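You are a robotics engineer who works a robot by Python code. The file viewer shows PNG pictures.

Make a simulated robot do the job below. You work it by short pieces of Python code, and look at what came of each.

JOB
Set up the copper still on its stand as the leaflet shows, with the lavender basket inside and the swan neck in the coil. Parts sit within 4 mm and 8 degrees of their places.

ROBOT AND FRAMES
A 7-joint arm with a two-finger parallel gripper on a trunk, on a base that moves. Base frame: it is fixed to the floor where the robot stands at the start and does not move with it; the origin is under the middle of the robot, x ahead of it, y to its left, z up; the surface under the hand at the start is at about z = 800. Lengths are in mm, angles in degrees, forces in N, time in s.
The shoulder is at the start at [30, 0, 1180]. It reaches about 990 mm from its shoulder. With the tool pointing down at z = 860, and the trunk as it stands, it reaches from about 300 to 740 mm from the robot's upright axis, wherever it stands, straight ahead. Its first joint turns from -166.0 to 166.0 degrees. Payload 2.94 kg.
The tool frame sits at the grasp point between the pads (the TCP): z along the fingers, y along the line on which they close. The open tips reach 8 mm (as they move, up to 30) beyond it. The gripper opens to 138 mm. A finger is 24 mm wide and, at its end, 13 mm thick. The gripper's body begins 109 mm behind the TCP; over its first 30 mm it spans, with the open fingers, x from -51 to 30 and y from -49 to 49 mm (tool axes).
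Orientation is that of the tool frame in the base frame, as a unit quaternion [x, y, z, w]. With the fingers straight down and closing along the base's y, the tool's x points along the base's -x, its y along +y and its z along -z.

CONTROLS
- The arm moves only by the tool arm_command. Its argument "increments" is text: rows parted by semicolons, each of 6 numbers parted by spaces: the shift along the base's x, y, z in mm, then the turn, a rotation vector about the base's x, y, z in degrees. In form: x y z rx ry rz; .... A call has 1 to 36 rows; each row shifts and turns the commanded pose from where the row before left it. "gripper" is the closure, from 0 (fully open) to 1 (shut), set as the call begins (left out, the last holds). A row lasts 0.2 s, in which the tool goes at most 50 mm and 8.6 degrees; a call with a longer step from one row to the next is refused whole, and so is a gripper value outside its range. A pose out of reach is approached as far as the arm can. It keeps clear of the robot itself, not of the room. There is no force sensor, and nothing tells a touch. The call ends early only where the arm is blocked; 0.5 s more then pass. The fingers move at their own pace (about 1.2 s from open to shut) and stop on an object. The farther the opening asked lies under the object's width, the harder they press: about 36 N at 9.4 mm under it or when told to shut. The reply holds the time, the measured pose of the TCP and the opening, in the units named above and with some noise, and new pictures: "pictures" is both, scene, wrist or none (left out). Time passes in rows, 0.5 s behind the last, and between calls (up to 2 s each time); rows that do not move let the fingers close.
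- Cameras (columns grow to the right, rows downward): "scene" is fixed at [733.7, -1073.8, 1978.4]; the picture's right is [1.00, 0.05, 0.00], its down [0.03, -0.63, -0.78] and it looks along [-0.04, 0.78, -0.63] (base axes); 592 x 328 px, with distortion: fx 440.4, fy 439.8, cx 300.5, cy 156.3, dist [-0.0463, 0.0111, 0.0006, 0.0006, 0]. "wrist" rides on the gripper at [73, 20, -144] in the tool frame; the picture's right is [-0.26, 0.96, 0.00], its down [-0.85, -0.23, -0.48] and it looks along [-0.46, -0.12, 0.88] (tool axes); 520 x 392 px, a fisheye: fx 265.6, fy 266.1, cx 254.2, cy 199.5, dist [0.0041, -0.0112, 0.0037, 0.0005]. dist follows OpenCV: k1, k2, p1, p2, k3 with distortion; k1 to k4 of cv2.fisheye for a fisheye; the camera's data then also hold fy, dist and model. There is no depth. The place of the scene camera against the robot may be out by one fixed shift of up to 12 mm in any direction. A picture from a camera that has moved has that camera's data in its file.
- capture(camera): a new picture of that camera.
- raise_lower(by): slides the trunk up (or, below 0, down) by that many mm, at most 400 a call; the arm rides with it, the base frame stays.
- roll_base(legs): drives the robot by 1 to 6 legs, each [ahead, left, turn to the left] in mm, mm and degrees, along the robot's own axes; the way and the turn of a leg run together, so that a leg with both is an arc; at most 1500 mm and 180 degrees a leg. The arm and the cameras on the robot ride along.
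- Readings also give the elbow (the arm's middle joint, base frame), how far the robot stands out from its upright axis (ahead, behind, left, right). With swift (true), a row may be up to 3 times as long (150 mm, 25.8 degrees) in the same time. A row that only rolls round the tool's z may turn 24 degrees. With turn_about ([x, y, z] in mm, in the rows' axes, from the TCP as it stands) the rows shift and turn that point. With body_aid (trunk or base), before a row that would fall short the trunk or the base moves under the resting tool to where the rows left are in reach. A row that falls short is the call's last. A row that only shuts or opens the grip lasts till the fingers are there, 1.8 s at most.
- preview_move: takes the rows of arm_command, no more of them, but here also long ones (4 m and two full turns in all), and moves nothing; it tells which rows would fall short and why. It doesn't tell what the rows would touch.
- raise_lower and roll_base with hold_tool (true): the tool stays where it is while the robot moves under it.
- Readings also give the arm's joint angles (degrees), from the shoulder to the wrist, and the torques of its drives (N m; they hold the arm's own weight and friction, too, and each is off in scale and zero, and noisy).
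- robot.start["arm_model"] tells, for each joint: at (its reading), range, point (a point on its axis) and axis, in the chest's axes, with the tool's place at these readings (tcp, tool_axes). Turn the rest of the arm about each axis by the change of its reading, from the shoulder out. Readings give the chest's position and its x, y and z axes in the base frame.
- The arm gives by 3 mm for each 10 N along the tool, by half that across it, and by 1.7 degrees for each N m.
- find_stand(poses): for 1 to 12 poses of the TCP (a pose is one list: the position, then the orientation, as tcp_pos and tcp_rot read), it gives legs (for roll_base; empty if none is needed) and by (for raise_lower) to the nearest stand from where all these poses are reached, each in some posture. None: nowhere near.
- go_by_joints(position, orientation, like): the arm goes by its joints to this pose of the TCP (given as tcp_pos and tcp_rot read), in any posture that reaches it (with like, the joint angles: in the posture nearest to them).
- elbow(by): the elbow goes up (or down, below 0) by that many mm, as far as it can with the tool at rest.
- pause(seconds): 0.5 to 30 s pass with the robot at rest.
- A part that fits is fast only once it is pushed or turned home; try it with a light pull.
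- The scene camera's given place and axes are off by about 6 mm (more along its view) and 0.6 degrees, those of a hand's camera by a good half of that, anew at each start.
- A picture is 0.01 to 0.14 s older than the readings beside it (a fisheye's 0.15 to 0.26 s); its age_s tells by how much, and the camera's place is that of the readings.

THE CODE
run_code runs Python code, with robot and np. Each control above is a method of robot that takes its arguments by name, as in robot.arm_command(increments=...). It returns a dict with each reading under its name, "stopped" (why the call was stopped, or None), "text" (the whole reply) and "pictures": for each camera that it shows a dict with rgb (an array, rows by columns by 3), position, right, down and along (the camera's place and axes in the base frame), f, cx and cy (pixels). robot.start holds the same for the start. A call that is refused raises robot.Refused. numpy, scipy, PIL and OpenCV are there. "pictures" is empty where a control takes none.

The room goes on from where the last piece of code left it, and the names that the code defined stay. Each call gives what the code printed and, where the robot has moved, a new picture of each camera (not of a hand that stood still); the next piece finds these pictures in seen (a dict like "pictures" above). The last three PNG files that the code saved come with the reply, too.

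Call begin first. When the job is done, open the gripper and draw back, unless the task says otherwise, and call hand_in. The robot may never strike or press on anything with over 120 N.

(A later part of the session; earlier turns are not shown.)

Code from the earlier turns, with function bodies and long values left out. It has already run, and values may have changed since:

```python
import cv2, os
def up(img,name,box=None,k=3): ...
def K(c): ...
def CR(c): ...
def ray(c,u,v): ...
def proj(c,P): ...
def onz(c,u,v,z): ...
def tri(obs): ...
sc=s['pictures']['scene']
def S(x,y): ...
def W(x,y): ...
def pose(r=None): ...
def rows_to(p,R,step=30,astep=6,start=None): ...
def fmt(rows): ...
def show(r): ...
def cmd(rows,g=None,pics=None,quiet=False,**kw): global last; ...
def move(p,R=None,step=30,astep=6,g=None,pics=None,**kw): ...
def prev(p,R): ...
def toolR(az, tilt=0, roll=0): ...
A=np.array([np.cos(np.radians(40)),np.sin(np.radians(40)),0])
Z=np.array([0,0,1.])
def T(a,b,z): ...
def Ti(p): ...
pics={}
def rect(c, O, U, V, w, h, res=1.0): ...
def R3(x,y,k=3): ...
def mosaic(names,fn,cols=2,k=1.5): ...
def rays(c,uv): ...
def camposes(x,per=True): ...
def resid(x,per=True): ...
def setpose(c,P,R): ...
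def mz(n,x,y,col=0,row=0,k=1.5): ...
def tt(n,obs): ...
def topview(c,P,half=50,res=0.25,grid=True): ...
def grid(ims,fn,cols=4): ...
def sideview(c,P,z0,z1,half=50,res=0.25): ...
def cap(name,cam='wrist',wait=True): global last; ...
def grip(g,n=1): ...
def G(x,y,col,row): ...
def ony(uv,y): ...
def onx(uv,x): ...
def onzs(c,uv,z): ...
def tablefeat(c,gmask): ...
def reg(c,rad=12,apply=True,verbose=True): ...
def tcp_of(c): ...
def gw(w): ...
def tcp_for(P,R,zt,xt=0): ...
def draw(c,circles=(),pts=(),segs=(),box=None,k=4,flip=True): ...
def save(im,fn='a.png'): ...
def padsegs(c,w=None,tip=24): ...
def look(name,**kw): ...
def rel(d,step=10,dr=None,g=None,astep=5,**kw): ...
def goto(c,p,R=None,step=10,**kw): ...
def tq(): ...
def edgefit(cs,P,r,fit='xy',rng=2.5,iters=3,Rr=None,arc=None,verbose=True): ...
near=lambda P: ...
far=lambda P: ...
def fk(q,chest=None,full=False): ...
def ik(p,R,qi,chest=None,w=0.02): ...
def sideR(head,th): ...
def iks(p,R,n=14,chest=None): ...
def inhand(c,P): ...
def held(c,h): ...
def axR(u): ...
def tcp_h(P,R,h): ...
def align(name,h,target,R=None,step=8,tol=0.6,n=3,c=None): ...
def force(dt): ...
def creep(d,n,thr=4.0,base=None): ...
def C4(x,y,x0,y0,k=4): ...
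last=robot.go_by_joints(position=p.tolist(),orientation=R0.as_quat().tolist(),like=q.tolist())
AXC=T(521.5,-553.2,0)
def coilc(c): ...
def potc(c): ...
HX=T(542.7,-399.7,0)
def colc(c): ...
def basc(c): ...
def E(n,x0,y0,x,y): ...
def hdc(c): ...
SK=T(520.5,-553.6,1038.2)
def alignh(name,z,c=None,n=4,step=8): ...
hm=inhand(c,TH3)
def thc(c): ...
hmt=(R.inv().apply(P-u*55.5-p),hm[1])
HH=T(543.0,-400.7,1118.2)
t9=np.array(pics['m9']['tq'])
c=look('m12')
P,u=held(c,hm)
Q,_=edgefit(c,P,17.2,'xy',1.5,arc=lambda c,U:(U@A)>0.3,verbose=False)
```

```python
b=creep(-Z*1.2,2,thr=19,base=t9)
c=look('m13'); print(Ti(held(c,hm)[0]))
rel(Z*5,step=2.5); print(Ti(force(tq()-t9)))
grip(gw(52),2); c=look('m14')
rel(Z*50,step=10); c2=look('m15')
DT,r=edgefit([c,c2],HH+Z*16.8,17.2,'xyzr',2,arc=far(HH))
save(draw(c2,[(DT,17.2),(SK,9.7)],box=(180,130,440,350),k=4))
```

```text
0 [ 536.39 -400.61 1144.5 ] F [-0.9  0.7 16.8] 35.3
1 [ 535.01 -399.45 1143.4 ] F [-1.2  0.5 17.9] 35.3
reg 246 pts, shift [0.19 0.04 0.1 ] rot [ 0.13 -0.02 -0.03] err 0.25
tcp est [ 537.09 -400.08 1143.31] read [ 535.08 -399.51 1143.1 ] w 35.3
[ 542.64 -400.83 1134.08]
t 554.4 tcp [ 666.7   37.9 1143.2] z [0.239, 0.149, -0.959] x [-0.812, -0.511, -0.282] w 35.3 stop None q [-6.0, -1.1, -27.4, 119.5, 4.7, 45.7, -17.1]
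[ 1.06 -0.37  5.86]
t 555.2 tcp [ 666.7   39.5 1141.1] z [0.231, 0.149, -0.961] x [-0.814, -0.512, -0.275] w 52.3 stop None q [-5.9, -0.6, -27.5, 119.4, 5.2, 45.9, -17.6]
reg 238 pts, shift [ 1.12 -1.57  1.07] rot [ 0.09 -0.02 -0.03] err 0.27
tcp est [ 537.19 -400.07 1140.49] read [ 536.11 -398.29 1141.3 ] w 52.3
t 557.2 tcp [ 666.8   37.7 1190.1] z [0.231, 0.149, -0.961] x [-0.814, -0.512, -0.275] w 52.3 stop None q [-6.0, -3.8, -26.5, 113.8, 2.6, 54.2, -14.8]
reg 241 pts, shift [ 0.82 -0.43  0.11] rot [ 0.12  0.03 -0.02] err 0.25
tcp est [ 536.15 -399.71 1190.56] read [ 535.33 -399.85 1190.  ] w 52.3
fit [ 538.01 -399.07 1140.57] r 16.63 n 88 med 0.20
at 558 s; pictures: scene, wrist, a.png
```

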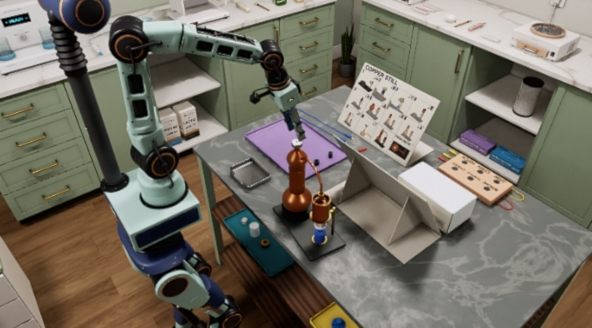

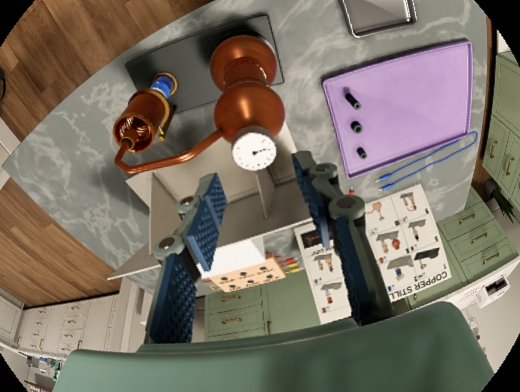

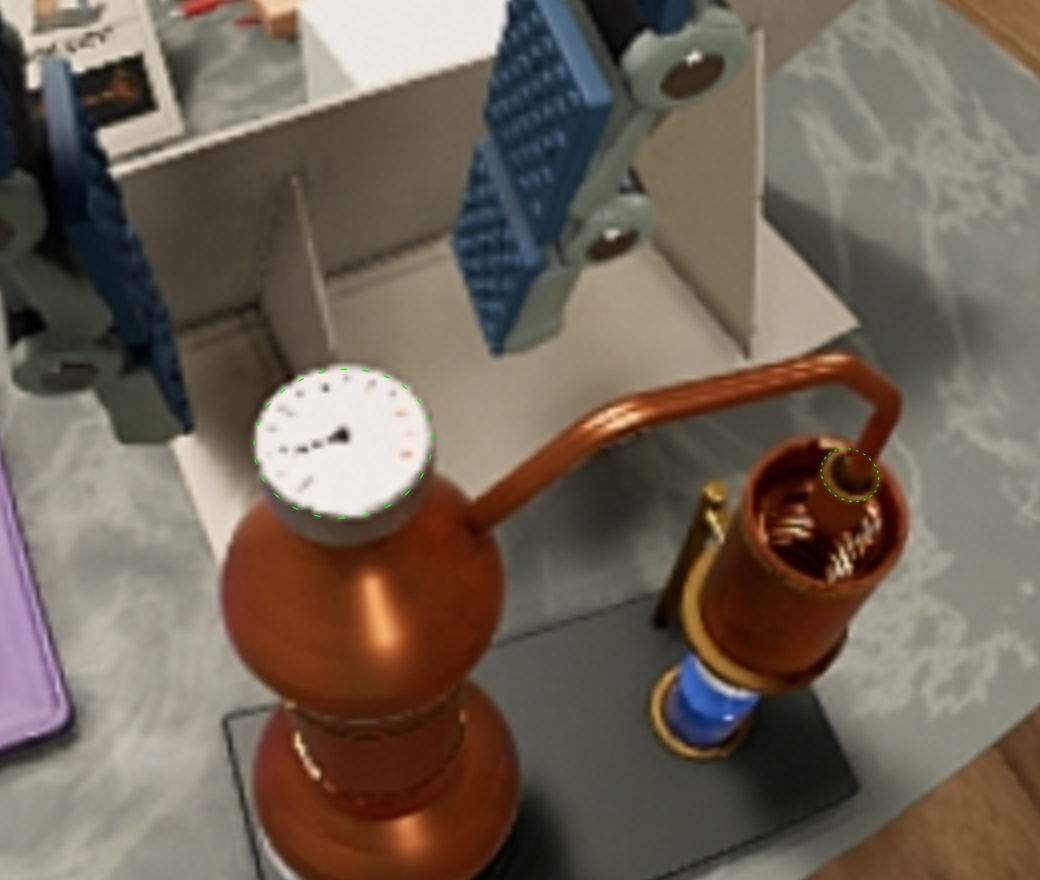

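```python
move(T(530,-380,1230),toolR(40-7.9,16),step=15)
move(T(560,-230,1230),toolR(40,16),step=25,g=0)
last=robot.roll_base(legs=[[-260,-120,0]]); print(last['robot x, y, heading'],Ti(last['chest position']),last['stopped'],Ti(last['tcp_pos']))
Rv=toolR(40-10,55)
prev(T(400,-410,1130),Rv)
```

```text
t 558.7 tcp [ 650.3   50.5 1230.9] z [0.234, 0.14, -0.962] x [-0.814, -0.514, -0.272] w 52.3 stop None q [-7.2, -7.1, -23.4, 110.1, -0.8, 60.7, -9.1]
t 560.5 tcp [ 578.6  182.5 1231.7] z [0.217, 0.18, -0.96] x [-0.737, -0.614, -0.282] w 137.6 stop None q [-15.4, -5.5, -10.0, 109.1, -2.7, 60.0, 5.8]
[112.3, -388.1, 39.6] [-160.64 -369.88 1180.7 ] None [ 293.47 -344.42 1231.  ]
every row is in reach
at 563 s; pictures: scene, wrist
```

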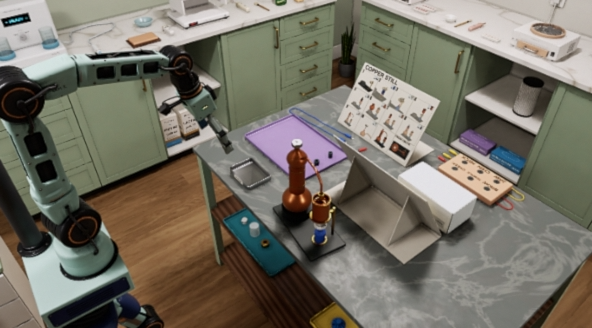

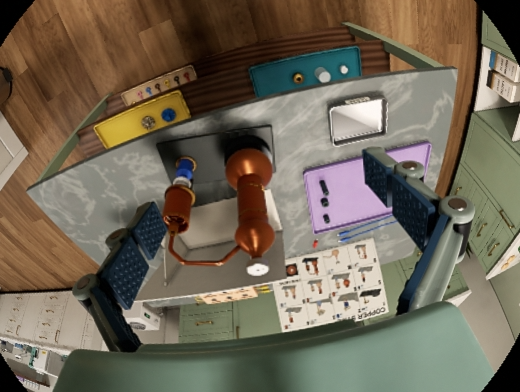

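```python
Rv=toolR(40-8,55)
move(T(400,-400,1130),Rv,step=25)
move(T(445,-405,1110),Rv,step=15); c1=look('v1',rad=25)
move(T(415,-450,1010),Rv,step=15); c2=look('v2',rad=25)
move(T(410,-470,900),Rv,step=15); c3=look('v3',rad=25)
mid=(HX+AXC)/2; U=(AXC-HX)/np.linalg.norm(AXC-HX)
def plane(c,z0,z1,res=0.25):
    O=HX-U*75+Z*z1; im=rect(c,O,U,-Z,290,z1-z0,res).copy()
    for z in np.arange(np.ceil(z0/10)*10,z1,10):
        y=int(round((z1-z)/res)); cv2.putText(im,str(int(z)),(2,y+4),0,0.4,(0,255,0),1)
        for x in (75,230): cv2.line(im,(int(x/res)-3,y),(int(x/res)+3,y),(0,255,0),1)
    return im
save(plane(c1,1000,1160,0.2),'a.png'); save(plane(c2,900,1090,0.2),'b.png'); save(plane(c3,795,980,0.2),'c.png')
```

```text
t 567.8 tcp [ 564.2  -49.1 1131.5] z [0.69, 0.434, -0.579] x [-0.49, -0.308, -0.815] w 137.6 stop None q [-105.5, -26.5, -94.4, 135.6, -122.1, 34.8, 113.9]
t 569.1 tcp [ 600.7  -23.  1108.8] z [0.697, 0.438, -0.569] x [-0.483, -0.3, -0.823] w 137.6 stop None q [-118.0, -34.9, -106.0, 129.5, -127.4, 39.4, 113.1]
reg 176 pts, shift [ 1.68  0.21 -0.  ] rot [ 0.23 -0.02  0.02] err 0.22
tcp est [ 446.88 -405.56 1110.06] read [ 445.15 -403.55 1108.9 ] w 137.6
t 571.5 tcp [ 606.8  -78.7 1008. ] z [0.692, 0.433, -0.577] x [-0.488, -0.308, -0.817] w 137.6 stop None q [-115.7, -50.6, -115.2, 135.8, -150.4, 48.5, 119.3]
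reg 162 pts, shift [ 2.7  -1.46  0.48] rot [ 0.11 -0.1   0.02] err 0.29
tcp est [ 417.61 -452.31 1009.92] read [ 414.53 -450.31 1008.3 ] w 137.6
t 574.2 tcp [616.3 -95.9 904.6] z [0.699, 0.425, -0.576] x [-0.489, -0.304, -0.818] w 137.6 stop None q [-108.6, -84.1, -115.8, 132.1, -164.6, 61.3, 98.9]
reg 102 pts, shift [ 3.14 -1.9   1.01] rot [ 0.2  -0.02 -0.07] err 0.40
tcp est [ 412.88 -471.43  904.73] read [ 410.38 -469.41  904.6 ] w 137.6
at 575 s; pictures: scene, wrist, a.png, b.png, c.png
```

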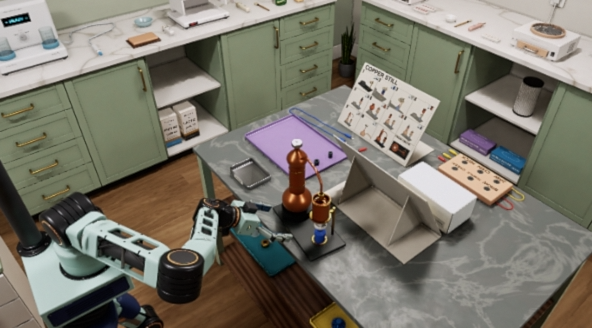

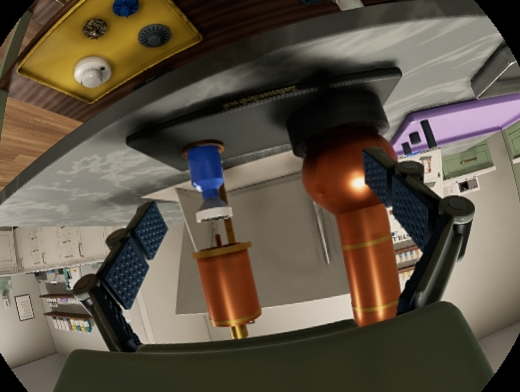

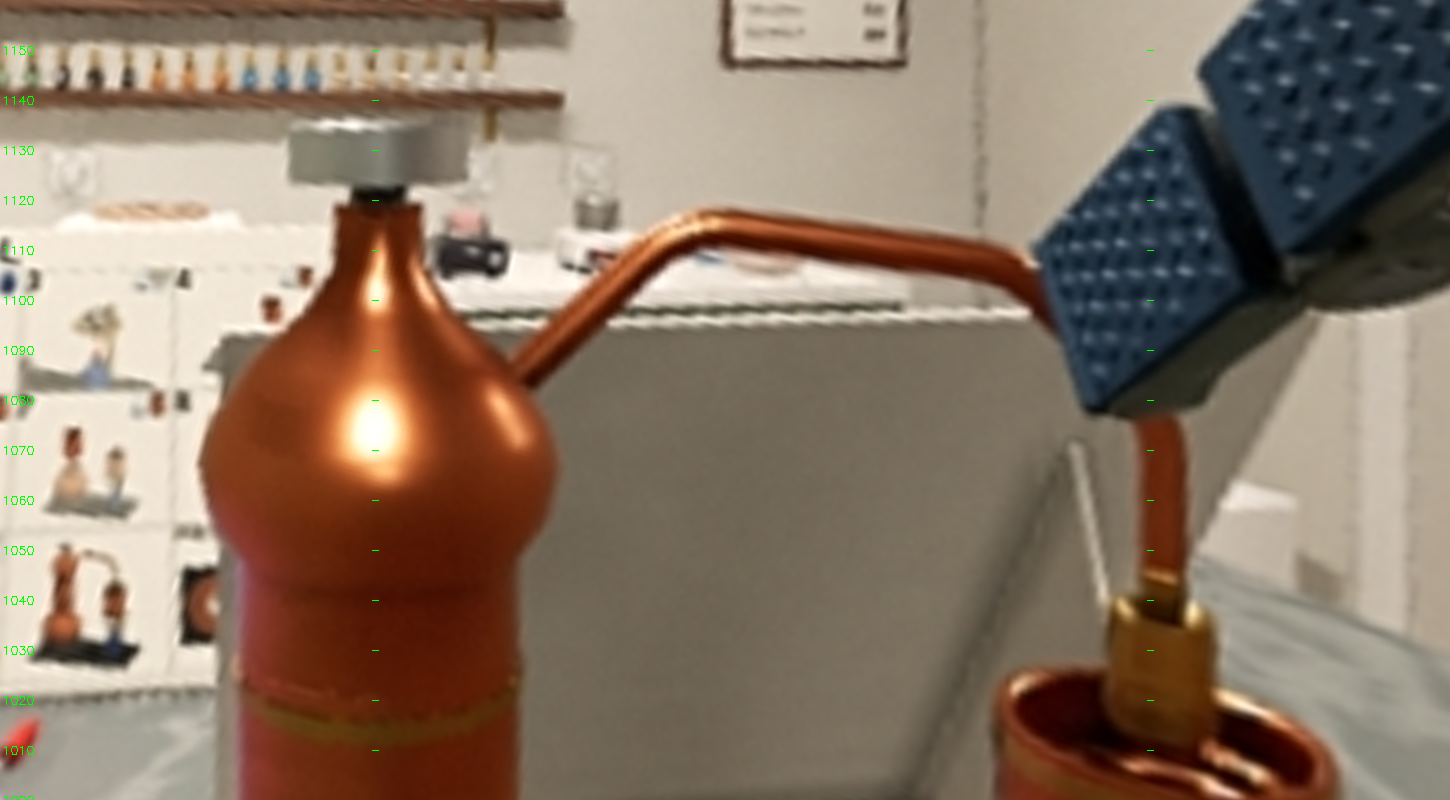

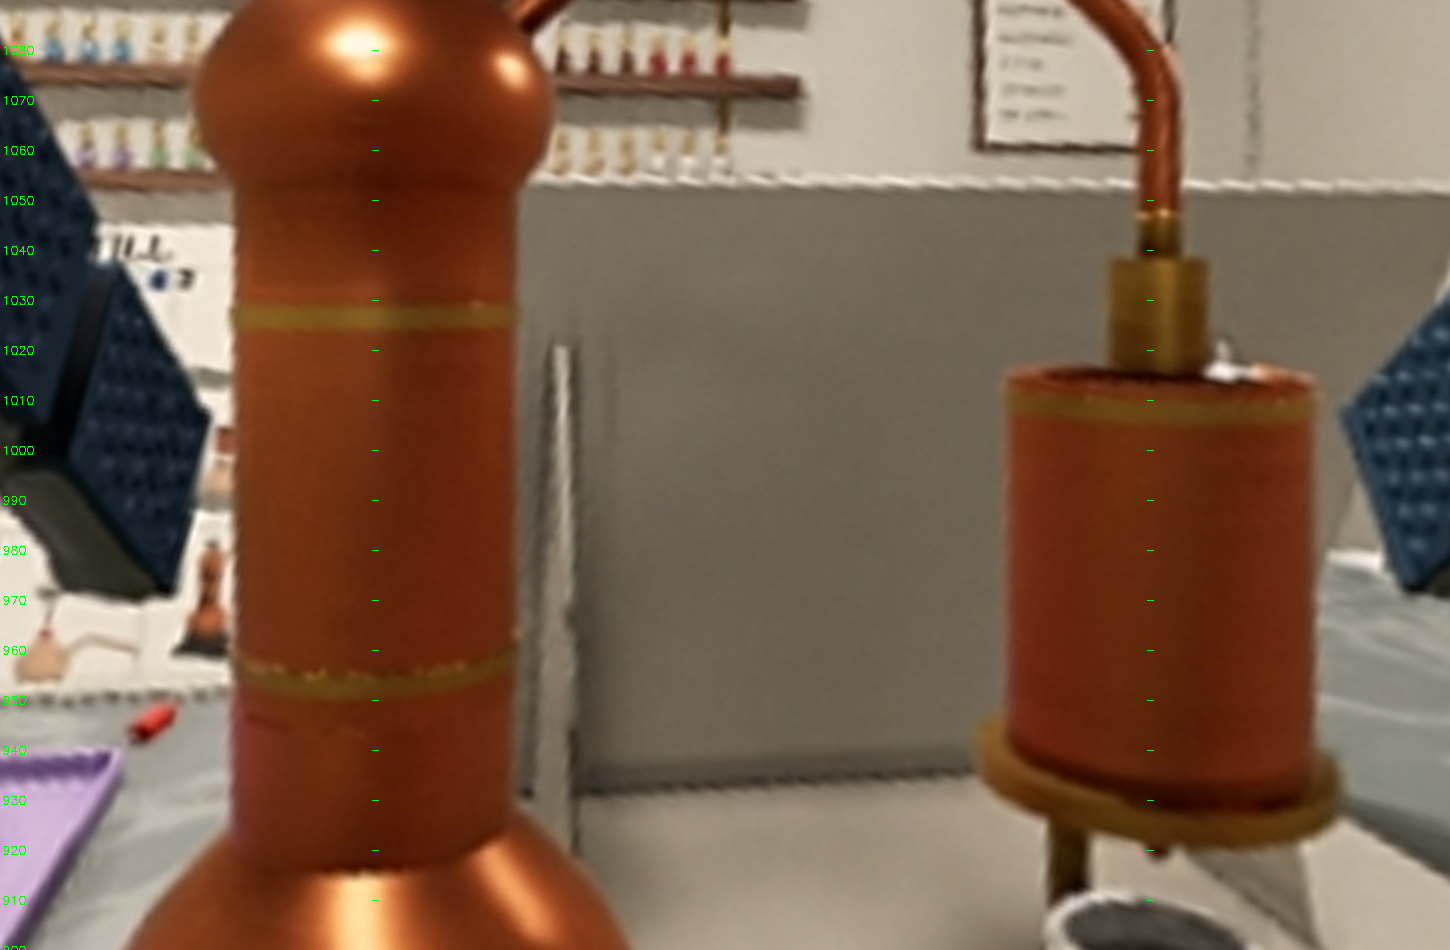

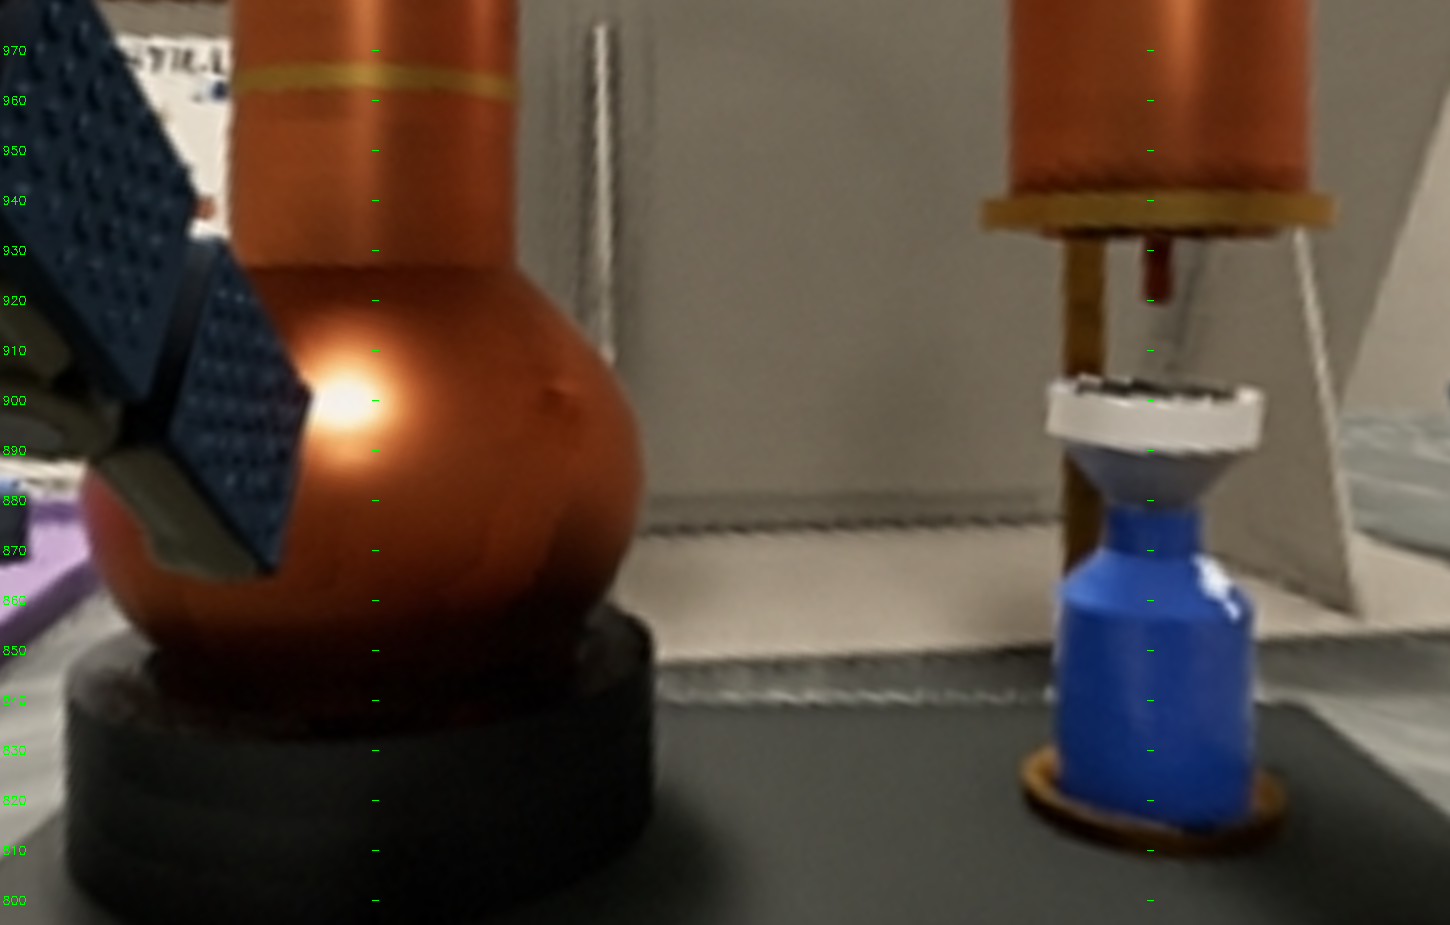

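```python
move(T(395,-450,1010),Rv,step=15)
move(T(360,-420,1150),toolR(40-8,35),step=20)
last=robot.pause(seconds=3)
c=cap('end'); e=cap('ends',cam='scene',wait=False)
print(Ti(last['tcp_pos']),last['width'])
save(np.hstack([cv2.resize(x['rgb'][50:290,180:530],None,fx=2.3,fy=2.3,interpolation=cv2.INTER_CUBIC) for x in (sc,e)]),'a.png')
```

```text
t 576.7 tcp [ 592.5  -92.6 1007. ] z [0.697, 0.438, -0.569] x [-0.483, -0.3, -0.823] w 137.6 stop None q [-107.2, -64.5, -105.1, 139.7, -148.6, 58.1, 105.0]
t 578.8 tcp [ 544.4  -89.4 1150.2] z [0.486, 0.305, -0.819] x [-0.693, -0.436, -0.574] w 137.6 stop None q [-97.4, -41.7, -76.9, 124.8, -75.5, 52.2, 63.7]
[ 359.81 -417.97 1150.3 ] 137.6
at 582 s; pictures: scene, wrist, a.png
```

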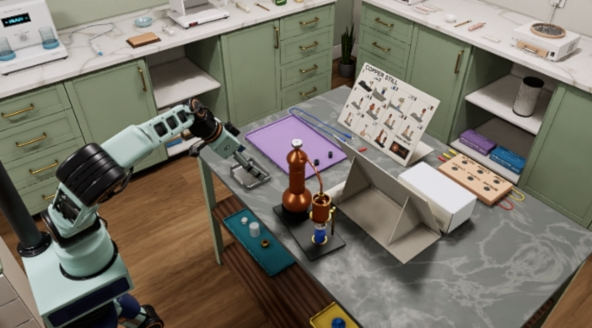

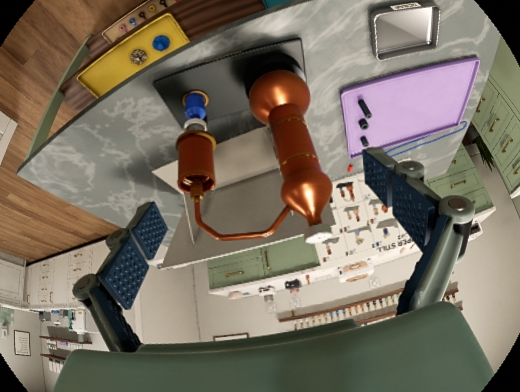

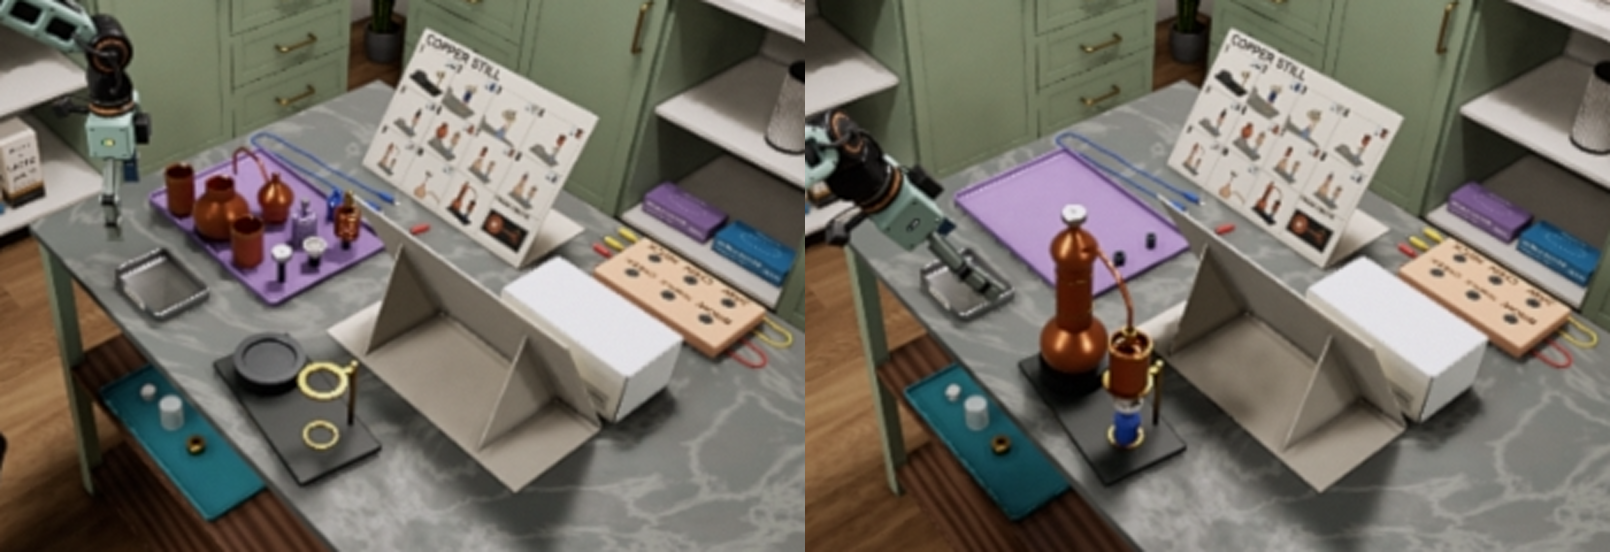

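Request:
hand_in()

```text
Handed in.
```

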